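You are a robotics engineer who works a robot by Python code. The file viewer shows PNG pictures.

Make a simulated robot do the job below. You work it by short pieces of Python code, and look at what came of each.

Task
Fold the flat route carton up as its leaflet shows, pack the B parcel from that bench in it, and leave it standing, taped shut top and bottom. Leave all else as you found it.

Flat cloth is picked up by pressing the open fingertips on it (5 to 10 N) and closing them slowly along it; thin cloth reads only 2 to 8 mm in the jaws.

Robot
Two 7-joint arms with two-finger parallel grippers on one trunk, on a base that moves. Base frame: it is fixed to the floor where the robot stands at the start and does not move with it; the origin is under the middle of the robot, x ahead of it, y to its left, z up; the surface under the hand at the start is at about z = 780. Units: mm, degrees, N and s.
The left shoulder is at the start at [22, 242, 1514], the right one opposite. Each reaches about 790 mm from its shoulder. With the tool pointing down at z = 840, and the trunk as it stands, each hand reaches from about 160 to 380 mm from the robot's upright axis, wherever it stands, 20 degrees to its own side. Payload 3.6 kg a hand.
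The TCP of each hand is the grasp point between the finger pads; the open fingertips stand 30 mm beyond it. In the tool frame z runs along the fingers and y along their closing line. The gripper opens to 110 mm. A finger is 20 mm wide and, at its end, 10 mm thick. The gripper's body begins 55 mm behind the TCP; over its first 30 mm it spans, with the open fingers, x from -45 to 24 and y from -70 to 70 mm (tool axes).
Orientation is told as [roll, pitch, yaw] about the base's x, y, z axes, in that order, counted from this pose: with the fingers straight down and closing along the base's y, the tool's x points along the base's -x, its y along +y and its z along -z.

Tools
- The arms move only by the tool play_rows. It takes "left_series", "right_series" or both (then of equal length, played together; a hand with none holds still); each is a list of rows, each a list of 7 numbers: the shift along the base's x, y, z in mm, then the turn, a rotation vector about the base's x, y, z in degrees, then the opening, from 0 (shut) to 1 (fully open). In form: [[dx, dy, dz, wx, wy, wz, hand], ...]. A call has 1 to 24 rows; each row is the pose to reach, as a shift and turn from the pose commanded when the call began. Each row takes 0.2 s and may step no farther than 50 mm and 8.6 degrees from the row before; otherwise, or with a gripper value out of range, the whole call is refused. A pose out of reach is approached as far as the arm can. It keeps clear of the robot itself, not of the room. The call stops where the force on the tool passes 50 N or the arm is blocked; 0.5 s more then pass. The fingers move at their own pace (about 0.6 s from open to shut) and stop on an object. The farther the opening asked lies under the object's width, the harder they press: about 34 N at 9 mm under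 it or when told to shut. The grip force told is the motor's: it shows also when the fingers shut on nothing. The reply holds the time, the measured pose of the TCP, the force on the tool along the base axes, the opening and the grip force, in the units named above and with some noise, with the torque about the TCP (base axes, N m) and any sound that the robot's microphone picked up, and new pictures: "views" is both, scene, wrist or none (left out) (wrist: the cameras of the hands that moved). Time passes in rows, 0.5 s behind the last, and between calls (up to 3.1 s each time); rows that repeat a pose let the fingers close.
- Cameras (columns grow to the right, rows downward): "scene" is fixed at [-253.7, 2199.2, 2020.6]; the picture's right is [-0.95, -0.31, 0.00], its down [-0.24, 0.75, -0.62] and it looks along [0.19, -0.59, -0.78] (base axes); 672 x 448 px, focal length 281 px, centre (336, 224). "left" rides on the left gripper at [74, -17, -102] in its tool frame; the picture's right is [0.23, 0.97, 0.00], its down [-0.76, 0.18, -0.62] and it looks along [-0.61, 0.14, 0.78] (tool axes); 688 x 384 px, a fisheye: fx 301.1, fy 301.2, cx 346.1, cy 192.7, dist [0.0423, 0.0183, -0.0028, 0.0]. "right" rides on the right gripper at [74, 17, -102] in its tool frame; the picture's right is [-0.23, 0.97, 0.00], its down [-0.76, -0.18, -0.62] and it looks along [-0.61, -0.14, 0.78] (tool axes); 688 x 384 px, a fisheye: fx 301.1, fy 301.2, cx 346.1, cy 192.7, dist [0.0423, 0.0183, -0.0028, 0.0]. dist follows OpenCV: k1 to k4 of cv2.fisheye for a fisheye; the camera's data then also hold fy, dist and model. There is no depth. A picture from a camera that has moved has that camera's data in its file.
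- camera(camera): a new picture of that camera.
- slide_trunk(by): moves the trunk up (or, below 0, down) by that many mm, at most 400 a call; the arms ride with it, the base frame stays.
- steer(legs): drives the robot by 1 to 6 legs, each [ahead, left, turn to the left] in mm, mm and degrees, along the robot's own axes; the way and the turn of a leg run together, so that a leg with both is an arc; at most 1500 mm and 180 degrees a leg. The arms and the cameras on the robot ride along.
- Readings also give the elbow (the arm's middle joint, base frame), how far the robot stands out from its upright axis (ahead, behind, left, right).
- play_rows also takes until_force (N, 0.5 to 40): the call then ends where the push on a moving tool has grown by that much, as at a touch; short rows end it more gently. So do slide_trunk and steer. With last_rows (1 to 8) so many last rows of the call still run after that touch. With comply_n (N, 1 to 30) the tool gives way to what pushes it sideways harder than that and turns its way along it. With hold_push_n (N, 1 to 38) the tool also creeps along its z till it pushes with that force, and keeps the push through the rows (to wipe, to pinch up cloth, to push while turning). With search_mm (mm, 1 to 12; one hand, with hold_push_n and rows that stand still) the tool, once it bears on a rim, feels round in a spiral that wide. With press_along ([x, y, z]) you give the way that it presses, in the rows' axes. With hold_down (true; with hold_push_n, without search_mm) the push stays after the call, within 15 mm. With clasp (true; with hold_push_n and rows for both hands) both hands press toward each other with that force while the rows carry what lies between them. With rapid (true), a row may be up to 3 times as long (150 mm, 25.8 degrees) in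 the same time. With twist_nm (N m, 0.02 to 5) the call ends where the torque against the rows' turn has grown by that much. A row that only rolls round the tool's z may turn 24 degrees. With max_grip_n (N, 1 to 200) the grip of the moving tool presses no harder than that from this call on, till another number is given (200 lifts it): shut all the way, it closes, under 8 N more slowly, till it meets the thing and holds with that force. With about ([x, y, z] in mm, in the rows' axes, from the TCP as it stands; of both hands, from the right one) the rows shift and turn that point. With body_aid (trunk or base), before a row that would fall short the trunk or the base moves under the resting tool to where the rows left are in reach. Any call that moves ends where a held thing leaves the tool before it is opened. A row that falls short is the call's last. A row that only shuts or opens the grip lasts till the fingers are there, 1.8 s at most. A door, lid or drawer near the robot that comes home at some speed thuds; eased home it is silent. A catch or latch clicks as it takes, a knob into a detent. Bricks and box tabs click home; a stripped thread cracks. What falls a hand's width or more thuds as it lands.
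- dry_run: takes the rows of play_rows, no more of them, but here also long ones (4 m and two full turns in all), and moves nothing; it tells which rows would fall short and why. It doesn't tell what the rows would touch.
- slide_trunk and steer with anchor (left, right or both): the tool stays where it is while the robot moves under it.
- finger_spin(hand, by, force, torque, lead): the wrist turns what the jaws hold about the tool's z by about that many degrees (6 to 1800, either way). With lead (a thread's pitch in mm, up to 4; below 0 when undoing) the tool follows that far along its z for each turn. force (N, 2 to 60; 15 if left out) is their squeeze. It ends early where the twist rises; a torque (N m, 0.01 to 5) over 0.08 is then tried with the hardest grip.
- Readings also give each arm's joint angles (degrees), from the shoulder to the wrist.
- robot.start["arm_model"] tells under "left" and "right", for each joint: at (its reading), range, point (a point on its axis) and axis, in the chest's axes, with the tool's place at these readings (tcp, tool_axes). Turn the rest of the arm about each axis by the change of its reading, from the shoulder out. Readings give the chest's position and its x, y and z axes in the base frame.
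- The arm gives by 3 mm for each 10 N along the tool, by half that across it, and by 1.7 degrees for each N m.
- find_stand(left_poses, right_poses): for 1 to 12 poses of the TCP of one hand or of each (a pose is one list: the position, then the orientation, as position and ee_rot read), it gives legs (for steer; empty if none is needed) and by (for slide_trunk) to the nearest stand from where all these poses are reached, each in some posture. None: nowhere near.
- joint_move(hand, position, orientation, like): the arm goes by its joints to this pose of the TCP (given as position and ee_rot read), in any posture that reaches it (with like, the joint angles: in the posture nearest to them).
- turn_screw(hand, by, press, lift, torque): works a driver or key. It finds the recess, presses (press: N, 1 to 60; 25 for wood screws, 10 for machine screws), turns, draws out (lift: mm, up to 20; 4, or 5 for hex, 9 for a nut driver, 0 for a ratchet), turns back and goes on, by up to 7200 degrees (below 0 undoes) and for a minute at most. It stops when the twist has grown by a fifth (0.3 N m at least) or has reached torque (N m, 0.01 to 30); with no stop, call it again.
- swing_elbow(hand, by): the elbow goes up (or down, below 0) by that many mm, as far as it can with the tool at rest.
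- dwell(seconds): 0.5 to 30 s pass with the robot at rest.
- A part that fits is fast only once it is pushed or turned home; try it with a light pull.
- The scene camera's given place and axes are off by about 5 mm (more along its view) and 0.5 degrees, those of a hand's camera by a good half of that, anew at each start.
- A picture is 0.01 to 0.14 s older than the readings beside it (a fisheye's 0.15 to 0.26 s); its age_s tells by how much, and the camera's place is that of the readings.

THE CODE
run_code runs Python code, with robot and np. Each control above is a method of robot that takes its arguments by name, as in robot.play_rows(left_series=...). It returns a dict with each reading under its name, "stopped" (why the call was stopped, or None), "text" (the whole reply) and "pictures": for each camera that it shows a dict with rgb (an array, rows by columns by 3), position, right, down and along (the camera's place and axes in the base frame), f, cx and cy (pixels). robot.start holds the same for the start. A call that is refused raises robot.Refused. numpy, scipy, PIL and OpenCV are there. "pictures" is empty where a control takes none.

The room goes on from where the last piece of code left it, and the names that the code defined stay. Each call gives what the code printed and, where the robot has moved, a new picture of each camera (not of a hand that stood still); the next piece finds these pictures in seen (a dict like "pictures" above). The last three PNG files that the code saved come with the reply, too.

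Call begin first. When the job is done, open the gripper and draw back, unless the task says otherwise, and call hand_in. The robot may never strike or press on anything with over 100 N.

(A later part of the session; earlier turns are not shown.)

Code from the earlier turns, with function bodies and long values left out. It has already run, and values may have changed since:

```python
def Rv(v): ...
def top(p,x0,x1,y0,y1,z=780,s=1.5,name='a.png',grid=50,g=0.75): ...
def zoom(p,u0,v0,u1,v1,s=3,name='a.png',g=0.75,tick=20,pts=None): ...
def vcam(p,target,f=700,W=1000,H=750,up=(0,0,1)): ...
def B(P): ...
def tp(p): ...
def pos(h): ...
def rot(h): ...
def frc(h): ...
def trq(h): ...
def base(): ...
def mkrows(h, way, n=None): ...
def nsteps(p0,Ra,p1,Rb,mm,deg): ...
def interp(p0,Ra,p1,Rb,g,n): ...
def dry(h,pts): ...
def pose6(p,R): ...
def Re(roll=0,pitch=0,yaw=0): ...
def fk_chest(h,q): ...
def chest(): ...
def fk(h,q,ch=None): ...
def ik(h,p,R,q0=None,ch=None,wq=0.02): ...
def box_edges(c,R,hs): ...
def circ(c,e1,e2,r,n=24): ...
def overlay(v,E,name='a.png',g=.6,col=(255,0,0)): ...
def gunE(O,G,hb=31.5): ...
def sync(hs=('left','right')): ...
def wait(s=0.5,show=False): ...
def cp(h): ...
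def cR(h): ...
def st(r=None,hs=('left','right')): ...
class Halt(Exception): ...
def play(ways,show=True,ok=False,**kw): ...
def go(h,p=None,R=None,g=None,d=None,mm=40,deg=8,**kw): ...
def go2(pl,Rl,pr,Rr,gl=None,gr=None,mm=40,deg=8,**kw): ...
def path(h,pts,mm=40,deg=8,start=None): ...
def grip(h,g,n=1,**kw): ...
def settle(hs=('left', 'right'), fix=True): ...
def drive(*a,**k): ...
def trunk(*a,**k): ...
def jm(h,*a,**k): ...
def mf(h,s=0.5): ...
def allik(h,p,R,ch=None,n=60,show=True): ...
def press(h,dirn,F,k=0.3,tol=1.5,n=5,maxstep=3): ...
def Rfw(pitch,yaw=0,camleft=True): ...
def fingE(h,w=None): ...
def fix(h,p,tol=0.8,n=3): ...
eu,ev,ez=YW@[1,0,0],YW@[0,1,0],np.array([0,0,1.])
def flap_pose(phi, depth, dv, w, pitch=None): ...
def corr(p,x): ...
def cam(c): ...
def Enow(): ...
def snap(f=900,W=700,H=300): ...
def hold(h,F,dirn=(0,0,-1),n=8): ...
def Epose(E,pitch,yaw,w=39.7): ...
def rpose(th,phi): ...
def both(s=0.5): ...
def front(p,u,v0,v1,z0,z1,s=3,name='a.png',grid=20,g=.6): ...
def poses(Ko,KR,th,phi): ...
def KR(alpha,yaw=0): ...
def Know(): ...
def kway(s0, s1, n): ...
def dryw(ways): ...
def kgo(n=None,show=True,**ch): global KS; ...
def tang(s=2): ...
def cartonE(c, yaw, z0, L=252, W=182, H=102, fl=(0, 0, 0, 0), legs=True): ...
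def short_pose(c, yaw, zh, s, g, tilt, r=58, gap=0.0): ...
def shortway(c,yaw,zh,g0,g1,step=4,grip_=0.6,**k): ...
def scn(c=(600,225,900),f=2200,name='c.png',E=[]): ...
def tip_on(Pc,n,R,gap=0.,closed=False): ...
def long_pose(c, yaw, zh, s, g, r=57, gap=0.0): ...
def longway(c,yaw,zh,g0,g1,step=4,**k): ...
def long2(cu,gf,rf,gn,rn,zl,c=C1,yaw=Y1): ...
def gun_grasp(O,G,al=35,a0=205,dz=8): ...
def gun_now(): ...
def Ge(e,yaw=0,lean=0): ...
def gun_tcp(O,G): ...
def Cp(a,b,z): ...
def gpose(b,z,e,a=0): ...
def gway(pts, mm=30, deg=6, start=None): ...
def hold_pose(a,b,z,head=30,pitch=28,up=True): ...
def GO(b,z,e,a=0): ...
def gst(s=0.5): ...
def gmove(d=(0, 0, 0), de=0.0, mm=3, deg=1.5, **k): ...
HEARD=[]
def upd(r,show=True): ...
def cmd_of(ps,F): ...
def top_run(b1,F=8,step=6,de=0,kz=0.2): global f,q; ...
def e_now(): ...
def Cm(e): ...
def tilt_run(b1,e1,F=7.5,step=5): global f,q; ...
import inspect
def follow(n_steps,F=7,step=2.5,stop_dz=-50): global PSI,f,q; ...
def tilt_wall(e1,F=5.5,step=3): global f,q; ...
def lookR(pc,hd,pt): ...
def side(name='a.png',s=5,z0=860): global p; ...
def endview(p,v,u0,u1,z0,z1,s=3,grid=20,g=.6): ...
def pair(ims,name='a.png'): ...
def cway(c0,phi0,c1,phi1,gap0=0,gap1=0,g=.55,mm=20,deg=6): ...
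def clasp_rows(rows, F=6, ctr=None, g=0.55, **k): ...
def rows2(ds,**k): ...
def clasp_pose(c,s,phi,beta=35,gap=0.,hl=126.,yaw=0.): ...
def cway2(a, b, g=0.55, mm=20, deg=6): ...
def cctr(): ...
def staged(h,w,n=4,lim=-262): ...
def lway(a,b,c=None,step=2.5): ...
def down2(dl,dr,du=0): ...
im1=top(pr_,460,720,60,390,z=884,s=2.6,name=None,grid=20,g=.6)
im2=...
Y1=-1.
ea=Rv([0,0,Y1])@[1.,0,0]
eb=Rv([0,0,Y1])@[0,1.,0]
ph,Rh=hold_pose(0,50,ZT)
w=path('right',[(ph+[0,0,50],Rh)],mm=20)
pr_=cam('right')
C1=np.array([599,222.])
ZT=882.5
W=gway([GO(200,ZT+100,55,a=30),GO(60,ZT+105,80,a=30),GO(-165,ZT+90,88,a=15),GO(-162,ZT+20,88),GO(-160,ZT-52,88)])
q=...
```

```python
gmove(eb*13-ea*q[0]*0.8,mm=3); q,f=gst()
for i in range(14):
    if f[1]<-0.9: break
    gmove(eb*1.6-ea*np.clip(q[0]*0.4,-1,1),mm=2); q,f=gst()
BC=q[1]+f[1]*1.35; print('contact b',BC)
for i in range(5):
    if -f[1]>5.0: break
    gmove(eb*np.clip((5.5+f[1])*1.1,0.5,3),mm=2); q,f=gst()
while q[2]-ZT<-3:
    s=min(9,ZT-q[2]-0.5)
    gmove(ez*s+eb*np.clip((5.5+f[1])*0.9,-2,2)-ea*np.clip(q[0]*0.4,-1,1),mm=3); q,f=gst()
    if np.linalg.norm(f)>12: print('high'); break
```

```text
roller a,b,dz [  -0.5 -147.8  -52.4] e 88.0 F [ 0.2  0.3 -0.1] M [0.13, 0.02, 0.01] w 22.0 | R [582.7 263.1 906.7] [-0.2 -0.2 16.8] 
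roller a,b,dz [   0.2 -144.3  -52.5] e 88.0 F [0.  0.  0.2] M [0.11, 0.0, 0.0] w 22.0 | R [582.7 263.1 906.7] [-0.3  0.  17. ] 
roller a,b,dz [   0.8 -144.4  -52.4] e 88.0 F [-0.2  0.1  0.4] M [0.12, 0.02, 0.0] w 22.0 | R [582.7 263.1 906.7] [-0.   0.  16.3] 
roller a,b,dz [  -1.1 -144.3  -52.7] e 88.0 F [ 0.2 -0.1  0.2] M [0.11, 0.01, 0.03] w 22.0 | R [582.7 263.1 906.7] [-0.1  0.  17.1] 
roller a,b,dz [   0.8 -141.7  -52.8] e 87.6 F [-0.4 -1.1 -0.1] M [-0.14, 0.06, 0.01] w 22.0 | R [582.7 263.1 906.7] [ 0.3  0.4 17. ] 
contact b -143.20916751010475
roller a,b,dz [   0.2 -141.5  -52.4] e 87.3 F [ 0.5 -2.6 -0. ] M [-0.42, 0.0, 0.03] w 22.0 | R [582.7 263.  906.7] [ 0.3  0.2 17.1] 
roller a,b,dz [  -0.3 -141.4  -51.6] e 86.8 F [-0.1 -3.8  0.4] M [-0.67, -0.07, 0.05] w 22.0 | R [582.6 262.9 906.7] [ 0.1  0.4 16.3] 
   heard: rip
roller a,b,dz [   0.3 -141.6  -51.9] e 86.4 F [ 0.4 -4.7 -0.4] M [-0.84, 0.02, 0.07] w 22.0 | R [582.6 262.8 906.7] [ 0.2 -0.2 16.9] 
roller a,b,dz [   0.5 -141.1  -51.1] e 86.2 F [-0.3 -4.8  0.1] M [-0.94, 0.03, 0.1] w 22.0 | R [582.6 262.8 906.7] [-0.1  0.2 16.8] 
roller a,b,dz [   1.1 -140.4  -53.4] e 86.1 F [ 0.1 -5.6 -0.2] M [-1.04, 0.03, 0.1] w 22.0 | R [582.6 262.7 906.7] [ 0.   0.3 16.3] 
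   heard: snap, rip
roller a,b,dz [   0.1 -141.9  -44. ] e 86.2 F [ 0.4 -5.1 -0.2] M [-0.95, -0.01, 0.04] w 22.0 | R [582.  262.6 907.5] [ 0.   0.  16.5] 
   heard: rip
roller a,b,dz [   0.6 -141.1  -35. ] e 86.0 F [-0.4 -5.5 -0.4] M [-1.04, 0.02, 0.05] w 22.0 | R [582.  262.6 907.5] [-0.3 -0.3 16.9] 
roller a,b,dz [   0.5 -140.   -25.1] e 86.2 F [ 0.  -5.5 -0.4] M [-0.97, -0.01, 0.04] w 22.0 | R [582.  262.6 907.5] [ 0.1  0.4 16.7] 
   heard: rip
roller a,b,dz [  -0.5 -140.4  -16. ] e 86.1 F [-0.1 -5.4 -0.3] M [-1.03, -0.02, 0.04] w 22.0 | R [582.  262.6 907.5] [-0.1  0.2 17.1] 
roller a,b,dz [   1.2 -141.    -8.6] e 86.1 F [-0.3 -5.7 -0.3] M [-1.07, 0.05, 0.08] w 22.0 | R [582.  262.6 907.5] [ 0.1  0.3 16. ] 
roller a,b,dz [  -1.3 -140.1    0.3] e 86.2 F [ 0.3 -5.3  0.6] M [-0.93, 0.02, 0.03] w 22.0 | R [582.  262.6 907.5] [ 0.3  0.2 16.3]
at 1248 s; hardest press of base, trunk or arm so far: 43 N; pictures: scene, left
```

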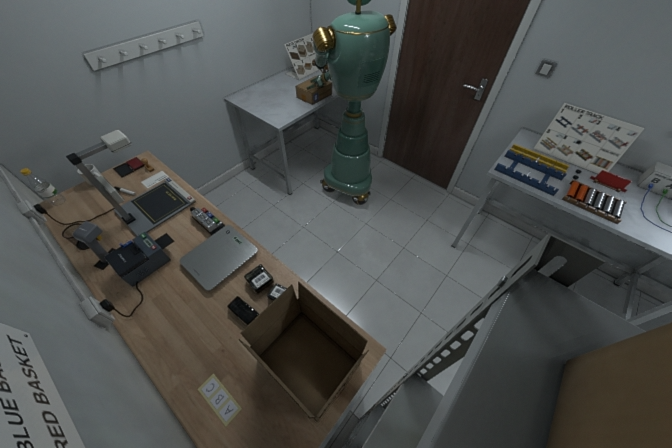

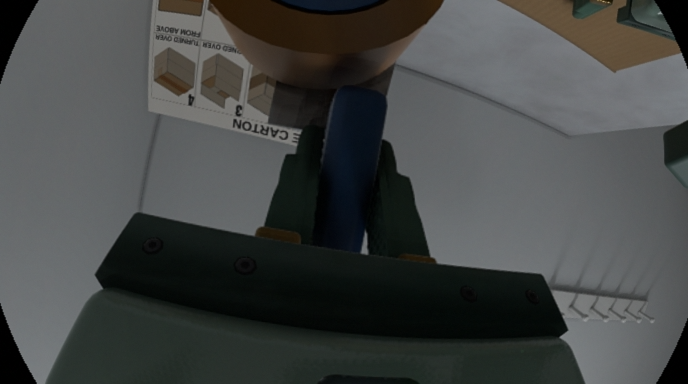

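```python
def corner1(n_steps,F=6,step=2.5):
    # round the right top edge; psi: 0 on the wall, 90 on the top
    global q,f,PS1
    for i in range(n_steps):
        ff=np.array([f@eb,f[2]]); m=np.linalg.norm(ff); e=e_now()
        if m>2: PS1=max(PS1-4,float(np.clip(np.degrees(np.arctan2(ff[1]+0.5,-ff[0])),0,90)))
        else: PS1=min(90,PS1+12)
        ps=np.radians(min(90,PS1+5)); n=np.array([-np.cos(ps),np.sin(ps)]); t=np.array([np.sin(ps),np.cos(ps)])
        Fd=F+1.5*np.sin(ps); df=Fd*n-ff
        d=t*step+np.clip(-0.7*Cm(e)@df,-3,3)
        gmove(eb*d[0]+ez*d[1]-ea*np.clip(q[0]*0.4,-1,1),mm=2.5); print('psi %2.0f'%PS1,end=' '); q,f=gst()
        if np.linalg.norm(f)>18 or q[1]>-121: break
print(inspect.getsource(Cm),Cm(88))
PS1=0; corner1(6,F=5.5)
```

```text
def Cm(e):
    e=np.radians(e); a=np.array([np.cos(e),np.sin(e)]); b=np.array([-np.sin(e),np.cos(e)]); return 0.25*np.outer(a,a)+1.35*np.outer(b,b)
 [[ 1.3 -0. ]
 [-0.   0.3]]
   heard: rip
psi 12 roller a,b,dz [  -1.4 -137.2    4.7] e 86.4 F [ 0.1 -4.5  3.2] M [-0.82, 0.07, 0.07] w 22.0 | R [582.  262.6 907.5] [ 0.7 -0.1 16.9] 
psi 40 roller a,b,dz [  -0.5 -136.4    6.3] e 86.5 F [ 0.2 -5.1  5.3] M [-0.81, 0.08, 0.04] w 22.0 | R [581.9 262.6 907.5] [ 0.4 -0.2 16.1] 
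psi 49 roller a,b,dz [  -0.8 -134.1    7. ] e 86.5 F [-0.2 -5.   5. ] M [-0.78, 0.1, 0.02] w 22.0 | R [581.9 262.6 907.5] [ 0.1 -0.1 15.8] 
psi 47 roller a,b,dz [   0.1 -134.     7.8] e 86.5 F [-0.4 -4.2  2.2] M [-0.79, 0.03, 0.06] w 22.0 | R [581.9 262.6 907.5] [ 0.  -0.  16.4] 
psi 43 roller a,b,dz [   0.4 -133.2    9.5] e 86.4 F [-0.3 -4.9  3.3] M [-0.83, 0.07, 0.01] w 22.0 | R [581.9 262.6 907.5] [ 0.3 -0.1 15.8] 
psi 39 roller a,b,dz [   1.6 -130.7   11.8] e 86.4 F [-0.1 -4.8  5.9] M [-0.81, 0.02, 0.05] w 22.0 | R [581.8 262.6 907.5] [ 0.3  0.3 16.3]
at 1254 s; hardest press of base, trunk or arm so far: 43 N; pictures: scene, left
```

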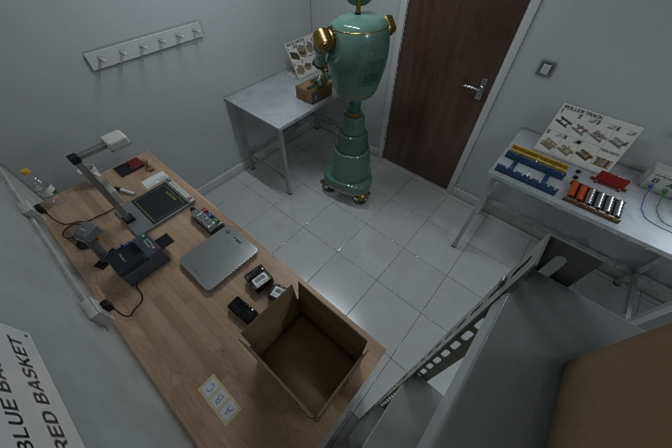

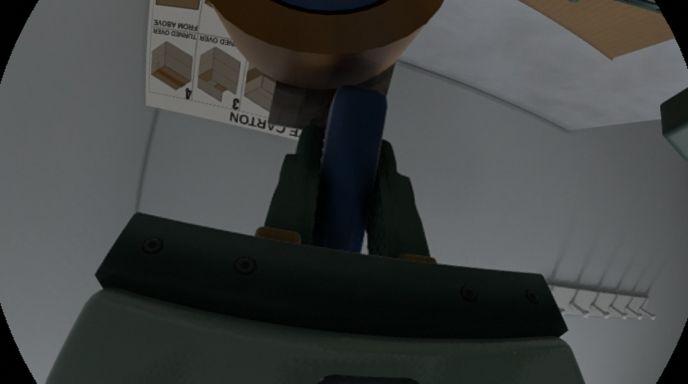

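```python
corner1(7,F=5.5)
if q[1]>-123 and abs(f[1])<3.5: top_run(-72)
base()
```

```text
psi 53 roller a,b,dz [   0.4 -119.1   13.9] e 88.3 F [-0.1 -1.   6.9] M [0.11, 0.05, 0.0] w 22.0 | R [581.4 264.9 907.7] [-0.6 -0.2 17.8] 
roller a,b,dz [  -0.  -114.5   13.6] e 88.3 F [-0.2 -1.2  7.6] M [0.13, 0.03, -0.02] w 22.0 | R [581.4 264.9 907.7] [ 0.1  0.2 17.9] 
roller a,b,dz [  -0.3 -109.    14.3] e 88.2 F [-0.2 -0.3  7.7] M [0.14, 0.03, -0.01] w 22.0 | R [581.4 264.9 907.7] [ 0.4  0.  17.9] 
   heard: rip
roller a,b,dz [  -0.3 -103.1   14.8] e 88.3 F [-0.5 -0.8  8.1] M [0.11, 0.07, -0.02] w 22.0 | R [581.2 265.  907.7] [ 0.4 -0.1 18.2] 
roller a,b,dz [ -1.1 -96.4  14.5] e 88.2 F [-0.4 -0.6  6.9] M [0.1, 0.02, -0.03] w 22.0 | R [581.2 265.  907.7] [-0.   0.1 18.1] 
roller a,b,dz [  0.4 -92.   14.2] e 88.2 F [-0.5 -1.1  9.5] M [0.12, 0.05, -0.01] w 22.0 | R [581.2 265.  907.6] [ 0.1  0.  17.6] 
roller a,b,dz [ -0.2 -85.5  13.9] e 88.2 F [ 0.6 -1.1  9.9] M [0.07, 0.04, 0.04] w 22.0 | R [581.2 265.  907.6] [ 0.1  0.1 17.5] 
   heard: rip
roller a,b,dz [ -0.1 -78.   13.9] e 88.3 F [ 0.1 -0.6  7.1] M [0.11, 0.04, 0.0] w 22.0 | R [581.2 265.  907.7] [-0.   0.2 18. ] 
roller a,b,dz [ -1.8 -72.2  14.4] e 88.3 F [ 0.1 -0.7  7.3] M [0.14, 0.05, 0.01] w 22.0 | R [581.7 263.1 906.1] [-0.1  0.5 17.9] 
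base [111.8 295.6] head -19.5 chest [ 121.6  292.6 1370.3] travel [-483.0, 280.0]
left q [38.4, -3.7, -57.8, 89.8, 15.6, -117.7, 110.0] elbow [ 393.8  405.8 1132.2]
right q [43.3, 3.2, -93.5, 61.8, -28.4, -22.6, -83.9] elbow [ 258.7   -1.9 1135.8]
at 1266 s; hardest press of base, trunk or arm so far: 43 N; pictures: scene, left
```

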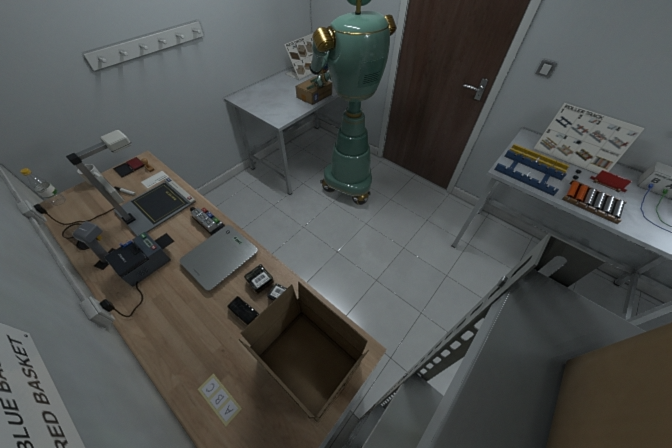

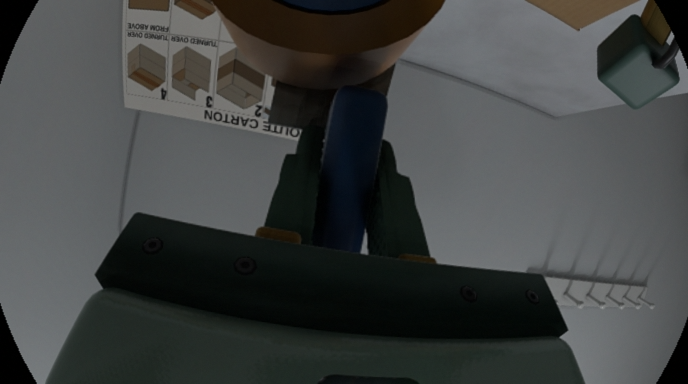

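```python
hold('left',9)
sync(('right',))
go('right',d=(0,0,28),mm=6,show=False)
ph,Rh=hold_pose(-60,-15,ZT,head=5)
w=path('right',[(ph+[5,50,24],hold_pose(0,0,ZT,head=14)[1]),(ph+[0,0,18],Rh)],mm=15,deg=5)
if dryw({'right':w}):
    play({'right':w}); fix('right',ph+[0,0,9],n=2)
    go('right',d=(0,0,-13),mm=1.5,until_force=6); press('right',(0,0,-1),14); hold('right',16)
q,f=gst()
pr_=cam('right'); zoom(pr_,100,0,688,300,s=1.8,name='a.png',g=.6); base()
```

```text
L [ 589.3  123.8 1100.9] z [0.82, -0.03, -0.57] y [0.02, 1.0, -0.03] F [-0.3 -0.6  4.3] M [0.23, 0.07, 0.02] w 22.0 g 34.1
  off left [-3.9 -0.4  2.3] mm 0.4 deg
every row is in reach
R [519.3 207.8 916.7] z [0.87, 0.05, -0.49] y [0.06, -1.0, 0.0] F [-1.1  0.3  0.1] M [0.01, -0.04, 0.02] w 110.0 g 0.1
  off right [-1.   1.  -5.7] mm 1.4 deg
right at [521.4 208.3 911.6]
R [521.5 209.  906.1] z [0.87, 0.06, -0.48] y [0.07, -1.0, -0.0] F [-0.5  0.3  1.4] M [-0.02, -0.02, -0.03] w 110.0 g 0.0
STOPPED: stopped in row 7 (right hand): the force on the tool changed by as much as was asked; the commanded pose now lies on the row's line, as far along as the tool got
press 13.9 [522.9 210.7 907.3]
R [522.8 210.8 907.2] z [0.88, 0.06, -0.47] y [0.06, -1.0, 0.0] F [-0.6 -0.8 15.1] M [0.05, -0.34, 0.01] w 110.0 g 0.1
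  off right [1.3 1.7 7.5] mm 1.0 deg
roller a,b,dz [  0.7 -72.   14.3] e 88.4 F [-0.2 -0.5  9.3] M [0.23, 0.08, 0.03] w 22.0 | R [522.8 210.8 907.2] [ 0.4 -0.3 16. ] 
base [111.8 295.6] head -19.5 chest [ 122.2  292.2 1369.2] travel [-483.0, 280.0]
left q [38.5, -3.8, -57.7, 89.6, 15.5, -117.6, 109.8] elbow [ 392.9  404.9 1127.9]
right q [31.5, 10.6, -87.1, 80.5, -19.1, -59.7, -75.8] elbow [ 194.9  -21.3 1100.9]
at 1281 s; hardest press of base, trunk or arm so far: 43 N; pictures: scene, right, a.png
```

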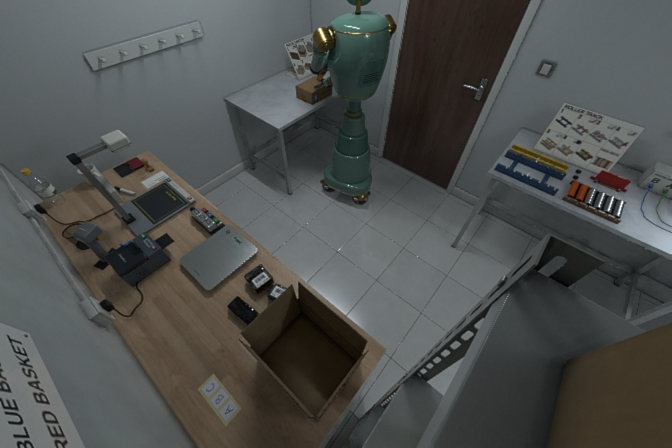

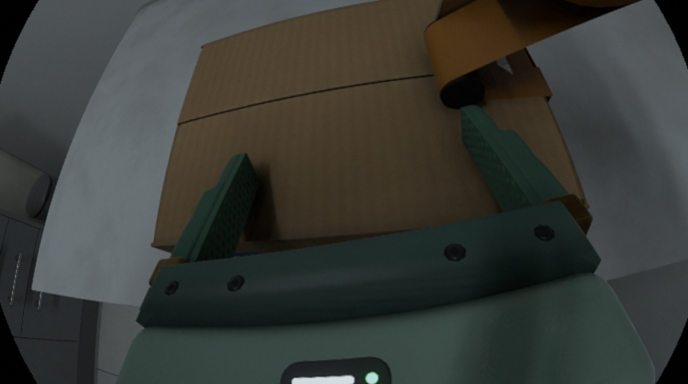

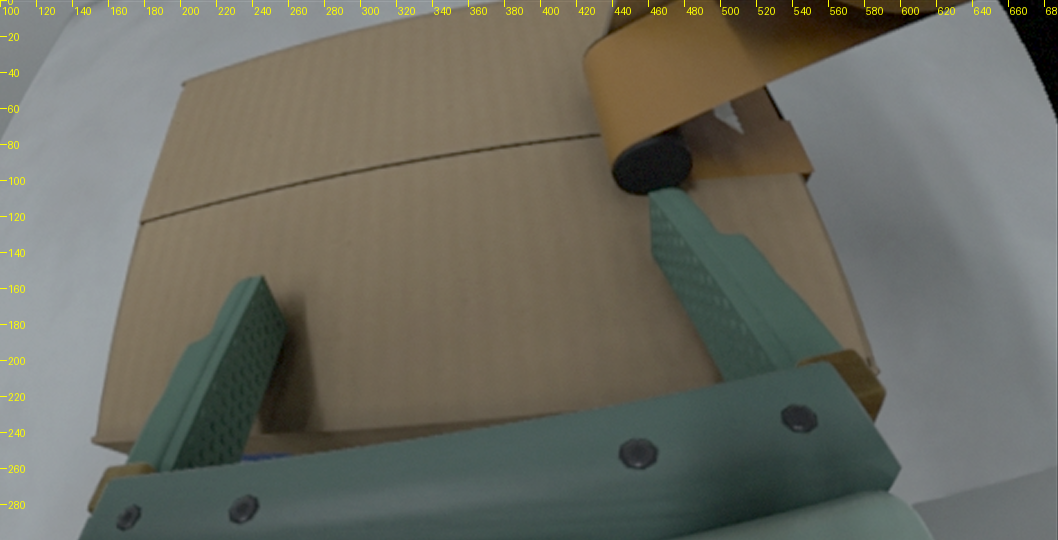

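```python
top_run(30,step=10)
base()
tilt_run(108,35)
base()
```

```text
roller a,b,dz [ -0.1 -62.8  15.3] e 88.2 F [-0.3 -1.1  7.9] M [0.09, 0.02, -0.01] w 22.0 | R [522.9 210.9 907.2] [ 0.4 -0.2 15.9] 
   heard: rip
roller a,b,dz [ -0.4 -53.2  13.9] e 88.3 F [ 0.1 -1.1  7.2] M [0.12, -0.01, -0.04] w 22.0 | R [522.8 211.  907.2] [-0.1  0.1 15.5] 
roller a,b,dz [ -0.5 -42.3  14.7] e 88.2 F [ 0.  -1.3  7.7] M [0.12, -0.0, -0.04] w 22.0 | R [522.8 211.  907.2] [ 0.3  0.5 15.8] 
   heard: rip
roller a,b,dz [  0.4 -32.8  14.3] e 88.3 F [ 0.  -0.8  7.1] M [0.09, -0.01, -0.02] w 22.0 | R [522.9 211.  907.2] [-0.2 -0.1 15.5] 
roller a,b,dz [ -0.1 -22.8  12.6] e 88.2 F [-0.  -1.2  9.9] M [0.11, 0.0, 0.02] w 22.0 | R [522.8 211.  907.2] [ 0.6  0.3 15.4] 
   heard: rip
roller a,b,dz [  0.3 -12.5  14.2] e 88.2 F [-0.  -1.4 10.1] M [0.11, 0.02, 0.04] w 22.0 | R [522.8 211.  907.2] [ 0.4  0.4 15.6] 
roller a,b,dz [-0.5 -2.2 13.6] e 88.3 F [ 0.5 -1.1  9.5] M [0.14, 0.06, 0.01] w 22.0 | R [522.8 211.  907.2] [ 0.3 -0.1 15.6] 
   heard: rip
roller a,b,dz [-1.7  8.5 13.6] e 88.3 F [-0.3 -0.9  7.2] M [0.09, -0.02, 0.02] w 22.0 | R [522.8 211.  907.2] [-0.1  0.5 16. ] 
roller a,b,dz [ 0.3 16.9 13.9] e 88.3 F [ 0.2 -1.1 10.1] M [0.11, 0.08, -0.04] w 22.0 | R [522.8 211.  907.2] [ 0.5  0.4 15.4] 
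   heard: rip
roller a,b,dz [ 1.1 27.1 14.8] e 88.3 F [ 0.1 -0.   4.9] M [0.18, 0.07, 0.02] w 22.0 | R [523.  211.1 907.2] [ 0.   0.5 15.8] 
roller a,b,dz [-0.2 30.  13.8] e 88.2 F [ 0.1 -0.6  6.8] M [0.1, -0.01, 0.02] w 22.0 | R [522.9 211.  907.2] [ 0.4  0.2 15.9] 
base [111.8 295.6] head -19.5 chest [ 122.5  292.2 1369.1] travel [-483.0, 280.0]
left q [30.1, 11.8, -52.9, 111.1, 19.3, -120.7, 106.7] elbow [ 389.5  496.5 1105.7]
right q [31.5, 10.6, -87.1, 80.6, -19.1, -59.7, -75.8] elbow [ 198.   -22.3 1098.8]
roller a,b,dz [-0.2 36.1 15.2] e 84.9 F [ 0.3 -0.6  7.4] M [0.15, -0.05, 0.0] w 22.0 | R [522.9 211.  907.2] [ 0.1  0.3 15.4] 
roller a,b,dz [ 0.7 40.9 12.5] e 81.1 F [-0.6 -0.7  7. ] M [0.02, 0.11, 0.02] w 22.0 | R [522.9 211.  907.2] [-0.3  0.3 15.3] 
   heard: rip
roller a,b,dz [-0.2 46.6 13.5] e 77.7 F [-0.6 -0.6  7.1] M [-0.04, 0.05, 0.01] w 22.0 | R [522.9 211.1 907.2] [ 0.5 -0.2 15.7] 
roller a,b,dz [-0.8 52.2 13.6] e 74.1 F [-0.2 -0.4  9.3] M [-0.04, 0.11, 0.02] w 22.0 | R [522.9 211.1 907.2] [ 0.6 -0.4 15.3] 
roller a,b,dz [-1.2 53.5 14.6] e 70.0 F [-0.7 -0.8  9.8] M [-0.35, 0.17, -0.05] w 22.0 | R [522.7 211.  907.2] [ 0.2 -0.  15.2] 
roller a,b,dz [ 2.  60.6 13.3] e 67.1 F [-0.3 -0.5  6.4] M [-0.25, -0.0, 0.01] w 22.0 | R [522.9 211.2 907.2] [-0.1  0.3 15.8] 
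   heard: rip
roller a,b,dz [ 0.7 65.6 14.9] e 63.6 F [ 0.2 -0.6  7.3] M [-0.39, -0.02, 0.01] w 22.0 | R [522.9 211.2 907.2] [-0.5  0.4 15.7] 
roller a,b,dz [-0.4 69.2 14.7] e 59.6 F [ 0.4 -0.8  9.8] M [-0.64, 0.02, -0.01] w 22.0 | R [522.8 211.1 907.2] [ 0.1 -0.1 15.7] 
roller a,b,dz [ 0.3 74.  13.8] e 56.6 F [ 0.2 -1.4  8.7] M [-0.67, 0.01, 0.0] w 22.0 | R [522.9 211.1 907.2] [ 0.2 -0.  15.7] 
roller a,b,dz [-0.  79.6 14.2] e 53.5 F [-0.2 -0.2  8.7] M [-0.67, 0.1, 0.0] w 22.0 | R [522.9 211.1 907.2] [ 0.5 -0.2 15.4] 
roller a,b,dz [-0.1 83.4 14.7] e 50.3 F [ 0.2 -0.1  7.7] M [-0.73, 0.04, 0.01] w 22.0 | R [522.9 211.1 907.2] [ 0.   0.1 15.8] 
   heard: rip
roller a,b,dz [-2.2 87.3 14.3] e 46.9 F [0.2 0.1 7. ] M [-0.69, 0.01, 0.04] w 22.0 | R [523.  211.2 907.2] [-0.3  0.1 15.9] 
roller a,b,dz [-1.4 93.6 14.8] e 44.0 F [-0.6 -0.9  8.2] M [-0.78, 0.07, 0.0] w 22.0 | R [522.9 211.2 907.2] [-0.  -0.  15.8] 
roller a,b,dz [ 2.5 97.2 14.1] e 40.9 F [-0.2 -0.9  7.5] M [-0.7, 0.03, -0.05] w 22.0 | R [522.9 211.2 907.2] [-0.1  0.3 16. ] 
roller a,b,dz [ -0.1 103.1  14.9] e 38.2 F [-0.6 -1.2  7. ] M [-0.81, 0.02, -0.03] w 22.0 | R [523.  211.2 907.2] [ 0.2  0.1 15.7] 
   heard: rip
roller a,b,dz [ -0.1 110.3  14.1] e 35.2 F [-0.5 -0.3  6.1] M [-0.57, 0.02, -0.03] w 22.0 | R [523.  211.2 907.2] [-0.3  0.4 15.6] 
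base [111.8 295.6] head -19.5 chest [ 123.   293.2 1371.1] travel [-483.0, 280.0]
left q [-23.7, 57.0, -12.3, 119.7, -27.4, -23.5, 147.6] elbow [ 262.2  769.1 1197.4]
right q [31.5, 10.5, -87.1, 80.4, -19.2, -59.6, -75.7] elbow [ 199.   -20.4 1096.9]
at 1322 s; hardest press of base, trunk or arm so far: 43 N; pictures: scene, left
```

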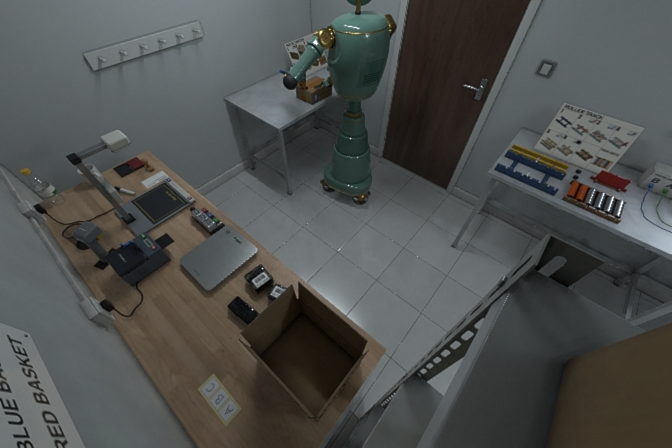

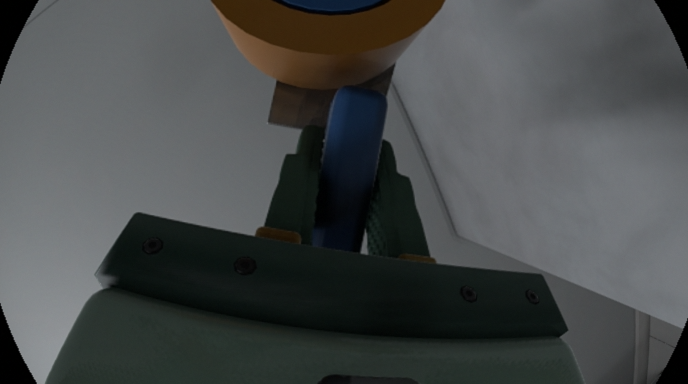

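```python
r=robot.swing_elbow(hand='left',by=-110); upd(r,False); wait(); sync(('left',)); q,f=gst(); base()
PSI=0
follow(8,F=6.5,stop_dz=-44)
```

```text
roller a,b,dz [  0.2 110.3  14. ] e 35.3 F [-0.6 -0.4  5.8] M [-0.51, 0.09, -0.09] w 22.0 | R [522.9 211.2 907.2] [ 0.2  0.1 15.5] 
base [111.8 295.6] head -19.5 chest [ 122.9  293.2 1370.7] travel [-483.0, 280.0]
left q [-23.2, 19.7, 13.4, 119.8, 57.4, -34.2, 42.1] elbow [ 168.8  651.  1095.6]
right q [31.5, 10.6, -87.1, 80.5, -19.2, -59.7, -75.7] elbow [ 199.   -20.4 1096.9]
psi  0 roller a,b,dz [  0.8 113.   14.1] e 35.3 F [-0.   0.1  6.7] M [-0.55, -0.01, 0.02] w 22.0 | R [522.9 211.2 907.2] [ 0.   0.  15.9] 
psi  4 roller a,b,dz [ -0.  113.   13.3] e 35.3 F [ 0.6 -1.   5.5] M [-0.58, 0.01, 0.02] w 22.0 | R [522.9 211.2 907.2] [-0.2  0.3 15.7] 
psi  0 roller a,b,dz [  0.1 115.3  15.3] e 35.1 F [ 0.1 -1.   5.6] M [-0.58, -0.0, -0.04] w 22.0 | R [523.  211.2 907.2] [ 0.2 -0.3 15.8] 
psi  0 roller a,b,dz [ -0.3 117.6  15.4] e 34.8 F [-0.2 -1.1  6.8] M [-0.73, 0.02, 0.0] w 22.0 | R [523.  211.2 907.2] [ 0.1  0.5 15.4] 
psi  0 roller a,b,dz [  0.1 120.4  13.9] e 35.1 F [-0.2 -0.2  6.7] M [-0.72, -0.03, 0.0] w 22.0 | R [523.  211.2 907.2] [ 0.1  0.2 16. ] 
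psi  2 roller a,b,dz [ -0.4 122.6  14. ] e 35.1 F [-0.6 -0.5  5.7] M [-0.59, -0.01, -0.06] w 22.0 | R [522.9 211.2 907.2] [ 0.3  0.1 15.3] 
psi  0 roller a,b,dz [  0.9 123.7  13.4] e 34.9 F [-0.4 -0.8  6.8] M [-0.7, -0.04, -0.06] w 22.0 | R [522.9 211.2 907.2] [ 0.   0.3 15.3] 
psi  0 roller a,b,dz [ -0.3 135.5   7.3] e 37.2 F [0.1 3.8 4.2] M [0.32, 0.01, 0.02] w 22.0 | R [521.9 210.8 906.3] [ 0.3  0.  15.6]
at 1333 s; hardest press of base, trunk or arm so far: 43 N; pictures: scene, left
```

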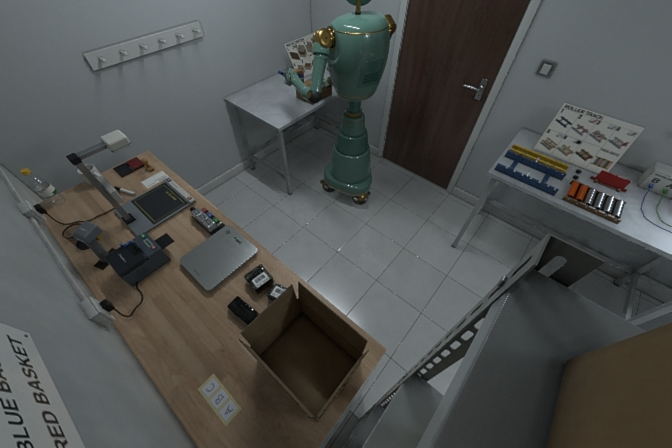

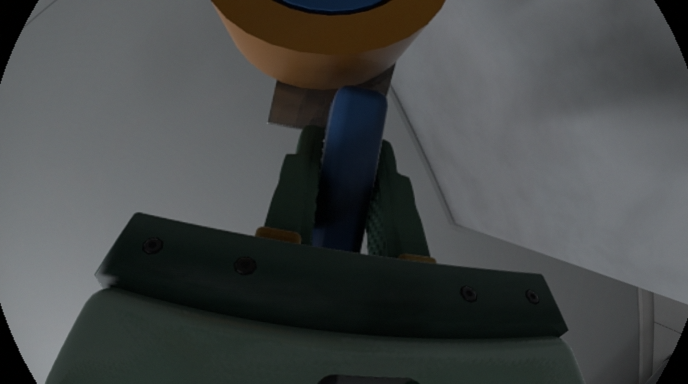

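```python
n0=len(HEARD)
for i in range(22):
    follow(1,F=5.6,stop_dz=-46)
    if len(HEARD)-n0>=3 or q[2]-ZT<-45 or any('snap' in h[1] for h in HEARD[n0:]): break
print(HEARD[n0:]); base()
```

```text
psi 45 roller a,b,dz [ -0.2 134.5   8.1] e 36.8 F [-0.3  5.1  6.7] M [0.11, -0.01, 0.03] w 22.0 | R [521.8 210.8 906.3] [ 0.1 -0.  15.5] 
psi 40 roller a,b,dz [ -0.4 135.    6.9] e 36.6 F [0.2 2.8 5.2] M [0.07, -0.06, 0.04] w 22.0 | R [521.8 210.7 906.3] [ 0.1  0.4 15.8] 
psi 35 roller a,b,dz [ -0.  135.    6.9] e 36.5 F [-0.4  2.8  4.8] M [0.0, -0.01, -0.04] w 22.0 | R [521.8 210.7 906.3] [ 0.2 -0.1 15.3] 
psi 34    heard: rip
roller a,b,dz [  0.1 140.1   1.4] e 37.8 F [0.2 2.9 1.1] M [0.6, -0.04, 0.06] w 22.0 | R [521.9 210.6 906.3] [-0.3  0.2 16.1] 
psi 72 roller a,b,dz [  1.1 140.4  -0. ] e 38.0 F [0.  4.1 0.6] M [0.75, -0.03, 0.06] w 22.0 | R [522.  210.6 906.3] [-0.   0.3 15.8] 
psi 85 roller a,b,dz [ -0.4 139.7  -3.3] e 38.1 F [0.6 3.6 0.4] M [0.82, 0.01, 0.09] w 22.0 | R [522.  210.6 906.3] [-0.3 -0.1 15.9] 
psi 87 roller a,b,dz [ -0.1 140.4  -4.4] e 38.4 F [-0.1  4.   0.7] M [0.93, -0.04, 0.07] w 22.0 | R [522.  210.6 906.3] [ 0.   0.  16.1] 
psi 83 roller a,b,dz [ -0.3 140.1  -9.2] e 38.6 F [-0.   4.7  0.4] M [1.02, -0.03, 0.13] w 22.0 | R [522.1 210.7 906.3] [-0.1 -0.3 16.2] 
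psi 90 roller a,b,dz [ -0.1 139.6 -14.8] e 38.7 F [-0.1  5.4  0.3] M [1.05, 0.03, 0.06] w 22.0 | R [522.1 210.8 906.3] [ 0.   0.  16.3] 
   heard: rip
psi 90 roller a,b,dz [ -0.7 140.4 -21.2] e 38.6 F [-0.2  5.2  0.2] M [1.1, 0.03, 0.08] w 22.0 | R [522.1 210.7 906.3] [ 0.2  0.1 15.8] 
psi 90 roller a,b,dz [ -0.  139.6 -28.2] e 38.6 F [-0.   5.2  0.8] M [1.01, 0.04, 0.07] w 22.0 | R [522.1 210.8 906.3] [-0.3  0.3 15.8] 
psi 90 roller a,b,dz [ -0.  139.6 -33.2] e 38.8 F [0.5 5.2 0.6] M [1.11, -0.03, 0.12] w 22.0 | R [522.1 210.8 906.3] [-0.1 -0.2 16.1] 
   heard: rip
psi 90 roller a,b,dz [  1.2 140.7 -38. ] e 38.6 F [0.  5.  0.2] M [1.07, -0.03, 0.07] w 22.0 | R [522.1 210.7 906.3] [-0.3  0.2 16. ] 
[(1337.4, 'rip'), (1343.7, 'rip'), (1347.9, 'rip')]
base [111.8 295.6] head -19.5 chest [ 122.6  294.1 1370.7] travel [-483.0, 280.0]
left q [-24.8, 23.8, 10.5, 112.0, 60.1, -24.6, 32.9] elbow [ 173.1  672.9 1102.7]
right q [31.5, 10.6, -87.1, 80.5, -19.2, -59.7, -75.7] elbow [ 199.   -20.4 1096.9]
at 1348 s; hardest press of base, trunk or arm so far: 43 N; pictures: scene, left
```

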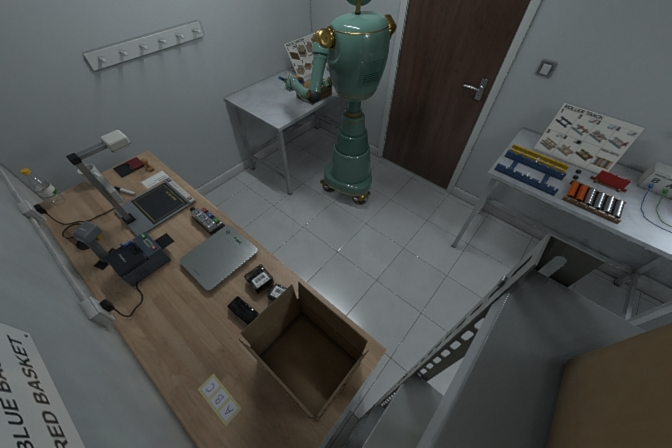

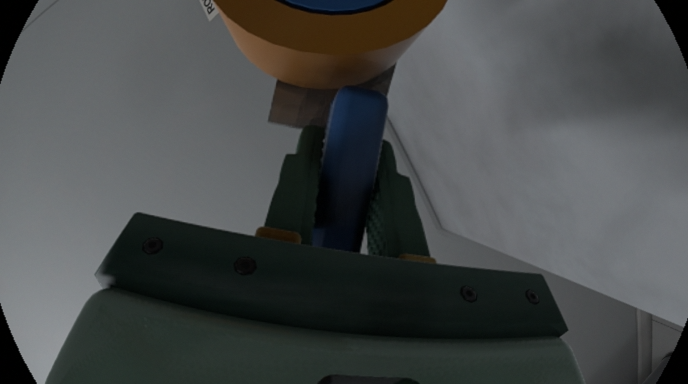

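```python
gmove(eb*9+ez*-1.5,mm=2); q,f=gst()
gmove(eb*4+ez*(-42.5-(q[2]-ZT)),de=57-e_now(),mm=3,deg=2.5); q,f=gst()
n0=len(HEARD)
for i in range(14):
    gmove(eb*(-2.0 if f[1]<1 else -1.3)+ez*np.clip((-42.5-(q[2]-ZT))*0.4,-1,1),mm=2); q,f=gst()
    if f[1]>6 or len(HEARD)>n0: break
print(HEARD[n0:])
if any('snap' in h[1] for h in HEARD[n0:]):
    gmove(eb*12,mm=3); q,f=gst()
    gmove(eb*45+ez*20,mm=10); q,f=gst()
pr_=cam('right'); zoom(pr_,0,0,688,300,s=1.8,name='a.png',g=.6)
```

```text
roller a,b,dz [  1.5 139.4 -32.1] e 36.1 F [ 0.2 -0.2  0.3] M [0.3, 0.0, -0.02] w 22.0 | R [522.4 210.7 907.2] [ 0.2 -0.  16.2] 
   heard: rip, snap
roller a,b,dz [  1.8 143.5 -39.5] e 57.0 F [0.2 1.5 0.3] M [0.49, 0.01, 0.08] w 22.0 | R [522.5 210.7 907.2] [-0.1  0.3 16.1] 
roller a,b,dz [  2.1 145.5 -41.3] e 57.3 F [0.3 2.6 0.7] M [0.66, -0.03, 0.09] w 22.0 | R [522.5 210.7 907.2] [-0.  -0.2 16.2] 
roller a,b,dz [  1.8 144.  -43.1] e 57.6 F [0.  3.8 1.3] M [0.75, 0.02, 0.09] w 22.0 | R [522.5 210.7 907.2] [ 0.3  0.1 15.8] 
roller a,b,dz [  2.6 143.8 -43. ] e 58.0 F [0.1 4.2 0.2] M [0.93, -0.02, 0.13] w 22.0 | R [522.4 210.9 907.2] [ 0.  -0.  16.4] 
roller a,b,dz [  2.4 143.6 -42.9] e 58.1 F [-0.1  5.1  0.3] M [1.03, -0.0, 0.16] w 22.0 | R [522.4 210.9 907.2] [-0.  -0.2 15.8] 
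roller a,b,dz [  1.  144.2 -43.8] e 58.4 F [-0.1  6.7  2.3] M [1.18, -0.0, 0.15] w 22.0 | R [522.4 211.1 907.2] [-0.3 -0.5 16.2] 
[]
at 1359 s; hardest press of base, trunk or arm so far: 43 N; pictures: scene, left, a.png
```

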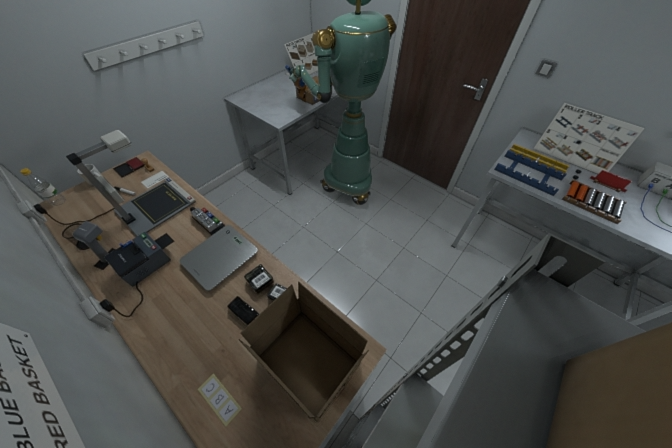

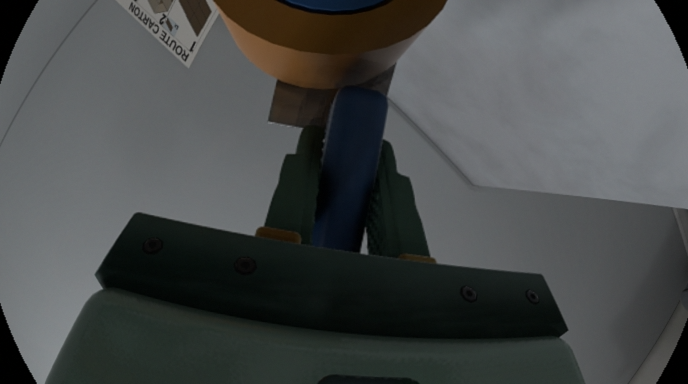

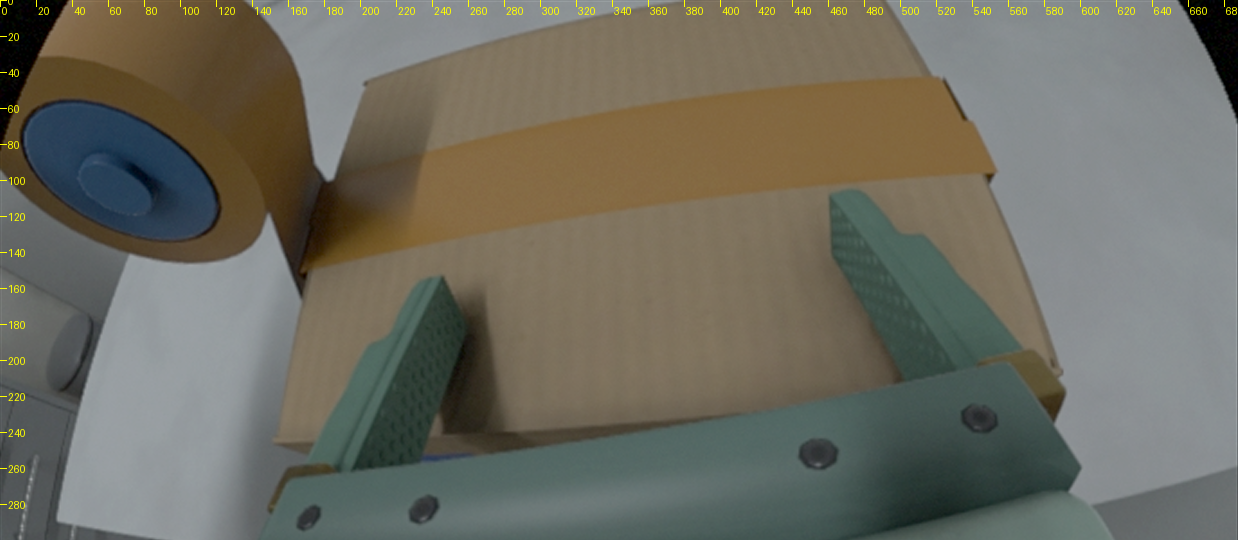

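```python
gmove(eb*8,mm=2); q,f=gst()
gmove(eb*12,mm=3); q,f=gst()
gmove(eb*35+ez*25,mm=8); q,f=gst()
pr_=cam('right'); zoom(pr_,0,0,400,300,s=2.5,name='a.png',g=.6)
```

```text
roller a,b,dz [  1.1 142.6 -39.5] e 56.9 F [-0.   0.7 -0.1] M [0.47, 0.05, 0.0] w 22.0 | R [522.4 210.7 907.2] [ 0.2  0.3 15.9] 
roller a,b,dz [  2.3 155.8 -41.4] e 57.0 F [ 0.1  0.2 -0.2] M [0.26, 0.01, 0.03] w 22.0 | R [522.5 210.6 907.2] [-0.1 -0.2 16.4] 
roller a,b,dz [  3.5 192.8 -15.2] e 57.0 F [ 0.1 -0.4  0.1] M [0.25, -0.01, 0.02] w 22.0 | R [522.5 210.6 907.2] [ 0.2  0.4 16.1]
at 1365 s; hardest press of base, trunk or arm so far: 43 N; pictures: scene, left, a.png
```

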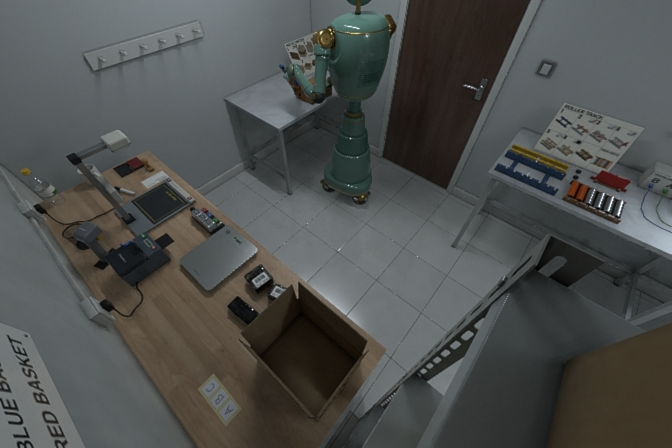

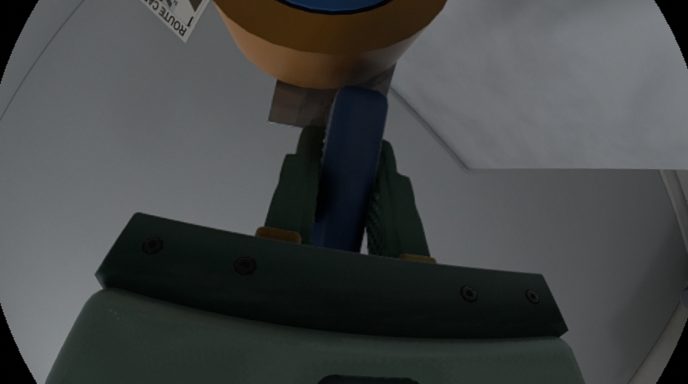

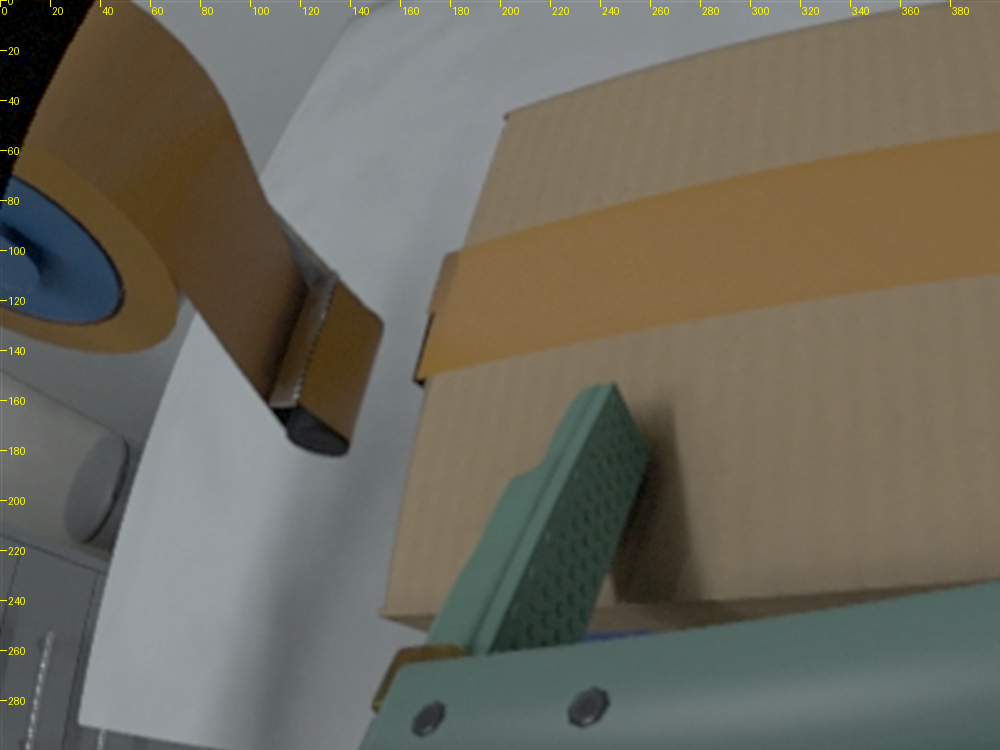

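```python
sync(('right',)); go('right',d=(0,0,40),mm=8,show=False); wait()
pT=cam('right')
Rk=hold_pose(0,0,ZT,head=55,pitch=12)[1]
w=path('right',[((520,60,960),hold_pose(0,0,ZT,head=25,pitch=22)[1]),((570,15,880),Rk)],mm=25,deg=6)
if dryw({'right':w}): play({'right':w}); wait()
pr_=cam('right'); base()
pair([top(pT,480,720,70,380,z=883,s=2.2,name=None,grid=20,g=.6),endview(pr_,97,490,710,770,900,s=3.5)])
```

```text
right hand would fall short: row 13 (row 13: the arm is stretched; short by 17.0 mm and 5.0 degrees; the last pose is in reach with the trunk moved by -100.0 mm; with body_aid the robot looks for a place from which the rows are in reach)
base [111.8 295.6] head -19.5 chest [ 123.4  292.4 1369.6] travel [-483.0, 280.0]
left q [-19.9, 14.8, 16.8, 127.4, 43.0, -55.6, 44.9] elbow [ 173.1  623.9 1080.1]
right q [32.5, 12.9, -85.2, 89.0, -11.4, -64.8, -81.4] elbow [ 197.8  -34.2 1102.9]
at 1367 s; hardest press of base, trunk or arm so far: 43 N; pictures: scene, right, a.png
```

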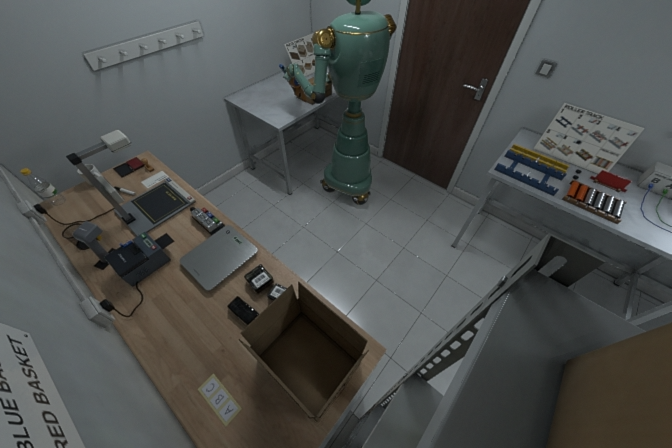

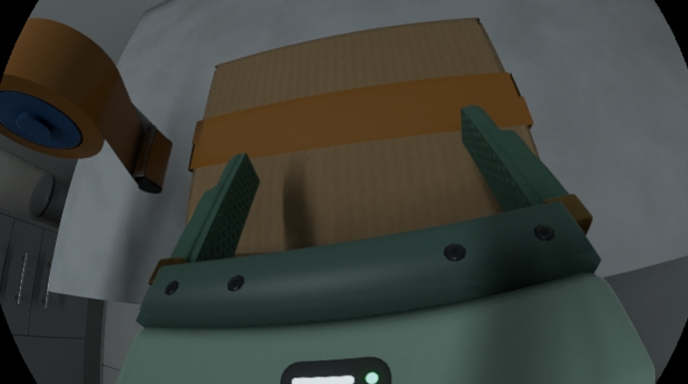

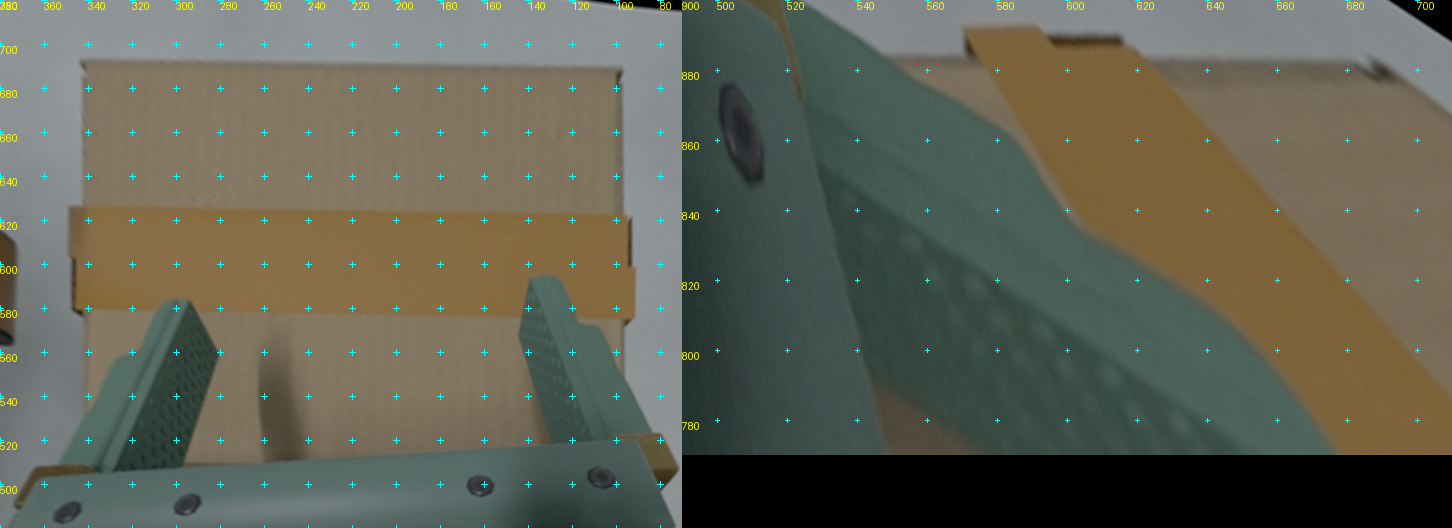

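```python
Rk=hold_pose(0,0,ZT,head=42,pitch=12)[1]
w=path('right',[((500,60,960),hold_pose(0,0,ZT,head=25,pitch=22)[1]),((525,5,895),Rk)],mm=25,deg=6)
if dryw({'right':w}): play({'right':w}); wait()
pr_=cam('right'); base()
pair([overlay(vcam(pr_,(599,97,835),f=700,W=700,H=500),[],None),endview(pr_,97,490,710,770,900,s=3.5)])
```

```text
every row is in reach
R [525.    3.3 889.4] z [0.74, 0.63, -0.23] y [0.65, -0.76, -0.0] F [ 0.4 -0.1  1.3] M [-0.02, 0.06, 0.03] w 110.0 g 0.1
  off right [ 0.  -1.7 -5.6] mm 1.4 deg
base [111.8 295.6] head -19.5 chest [ 123.2  292.2 1369.6] travel [-483.0, 280.0]
left q [-19.9, 14.8, 16.8, 127.3, 43.0, -55.6, 44.9] elbow [ 173.1  623.9 1080.1]
right q [22.1, 19.6, -33.6, 49.4, -64.7, 55.4, -132.2] elbow [ 150.5  -68.5 1097.5]
at 1370 s; hardest press of base, trunk or arm so far: 43 N; pictures: scene, right, a.png
```

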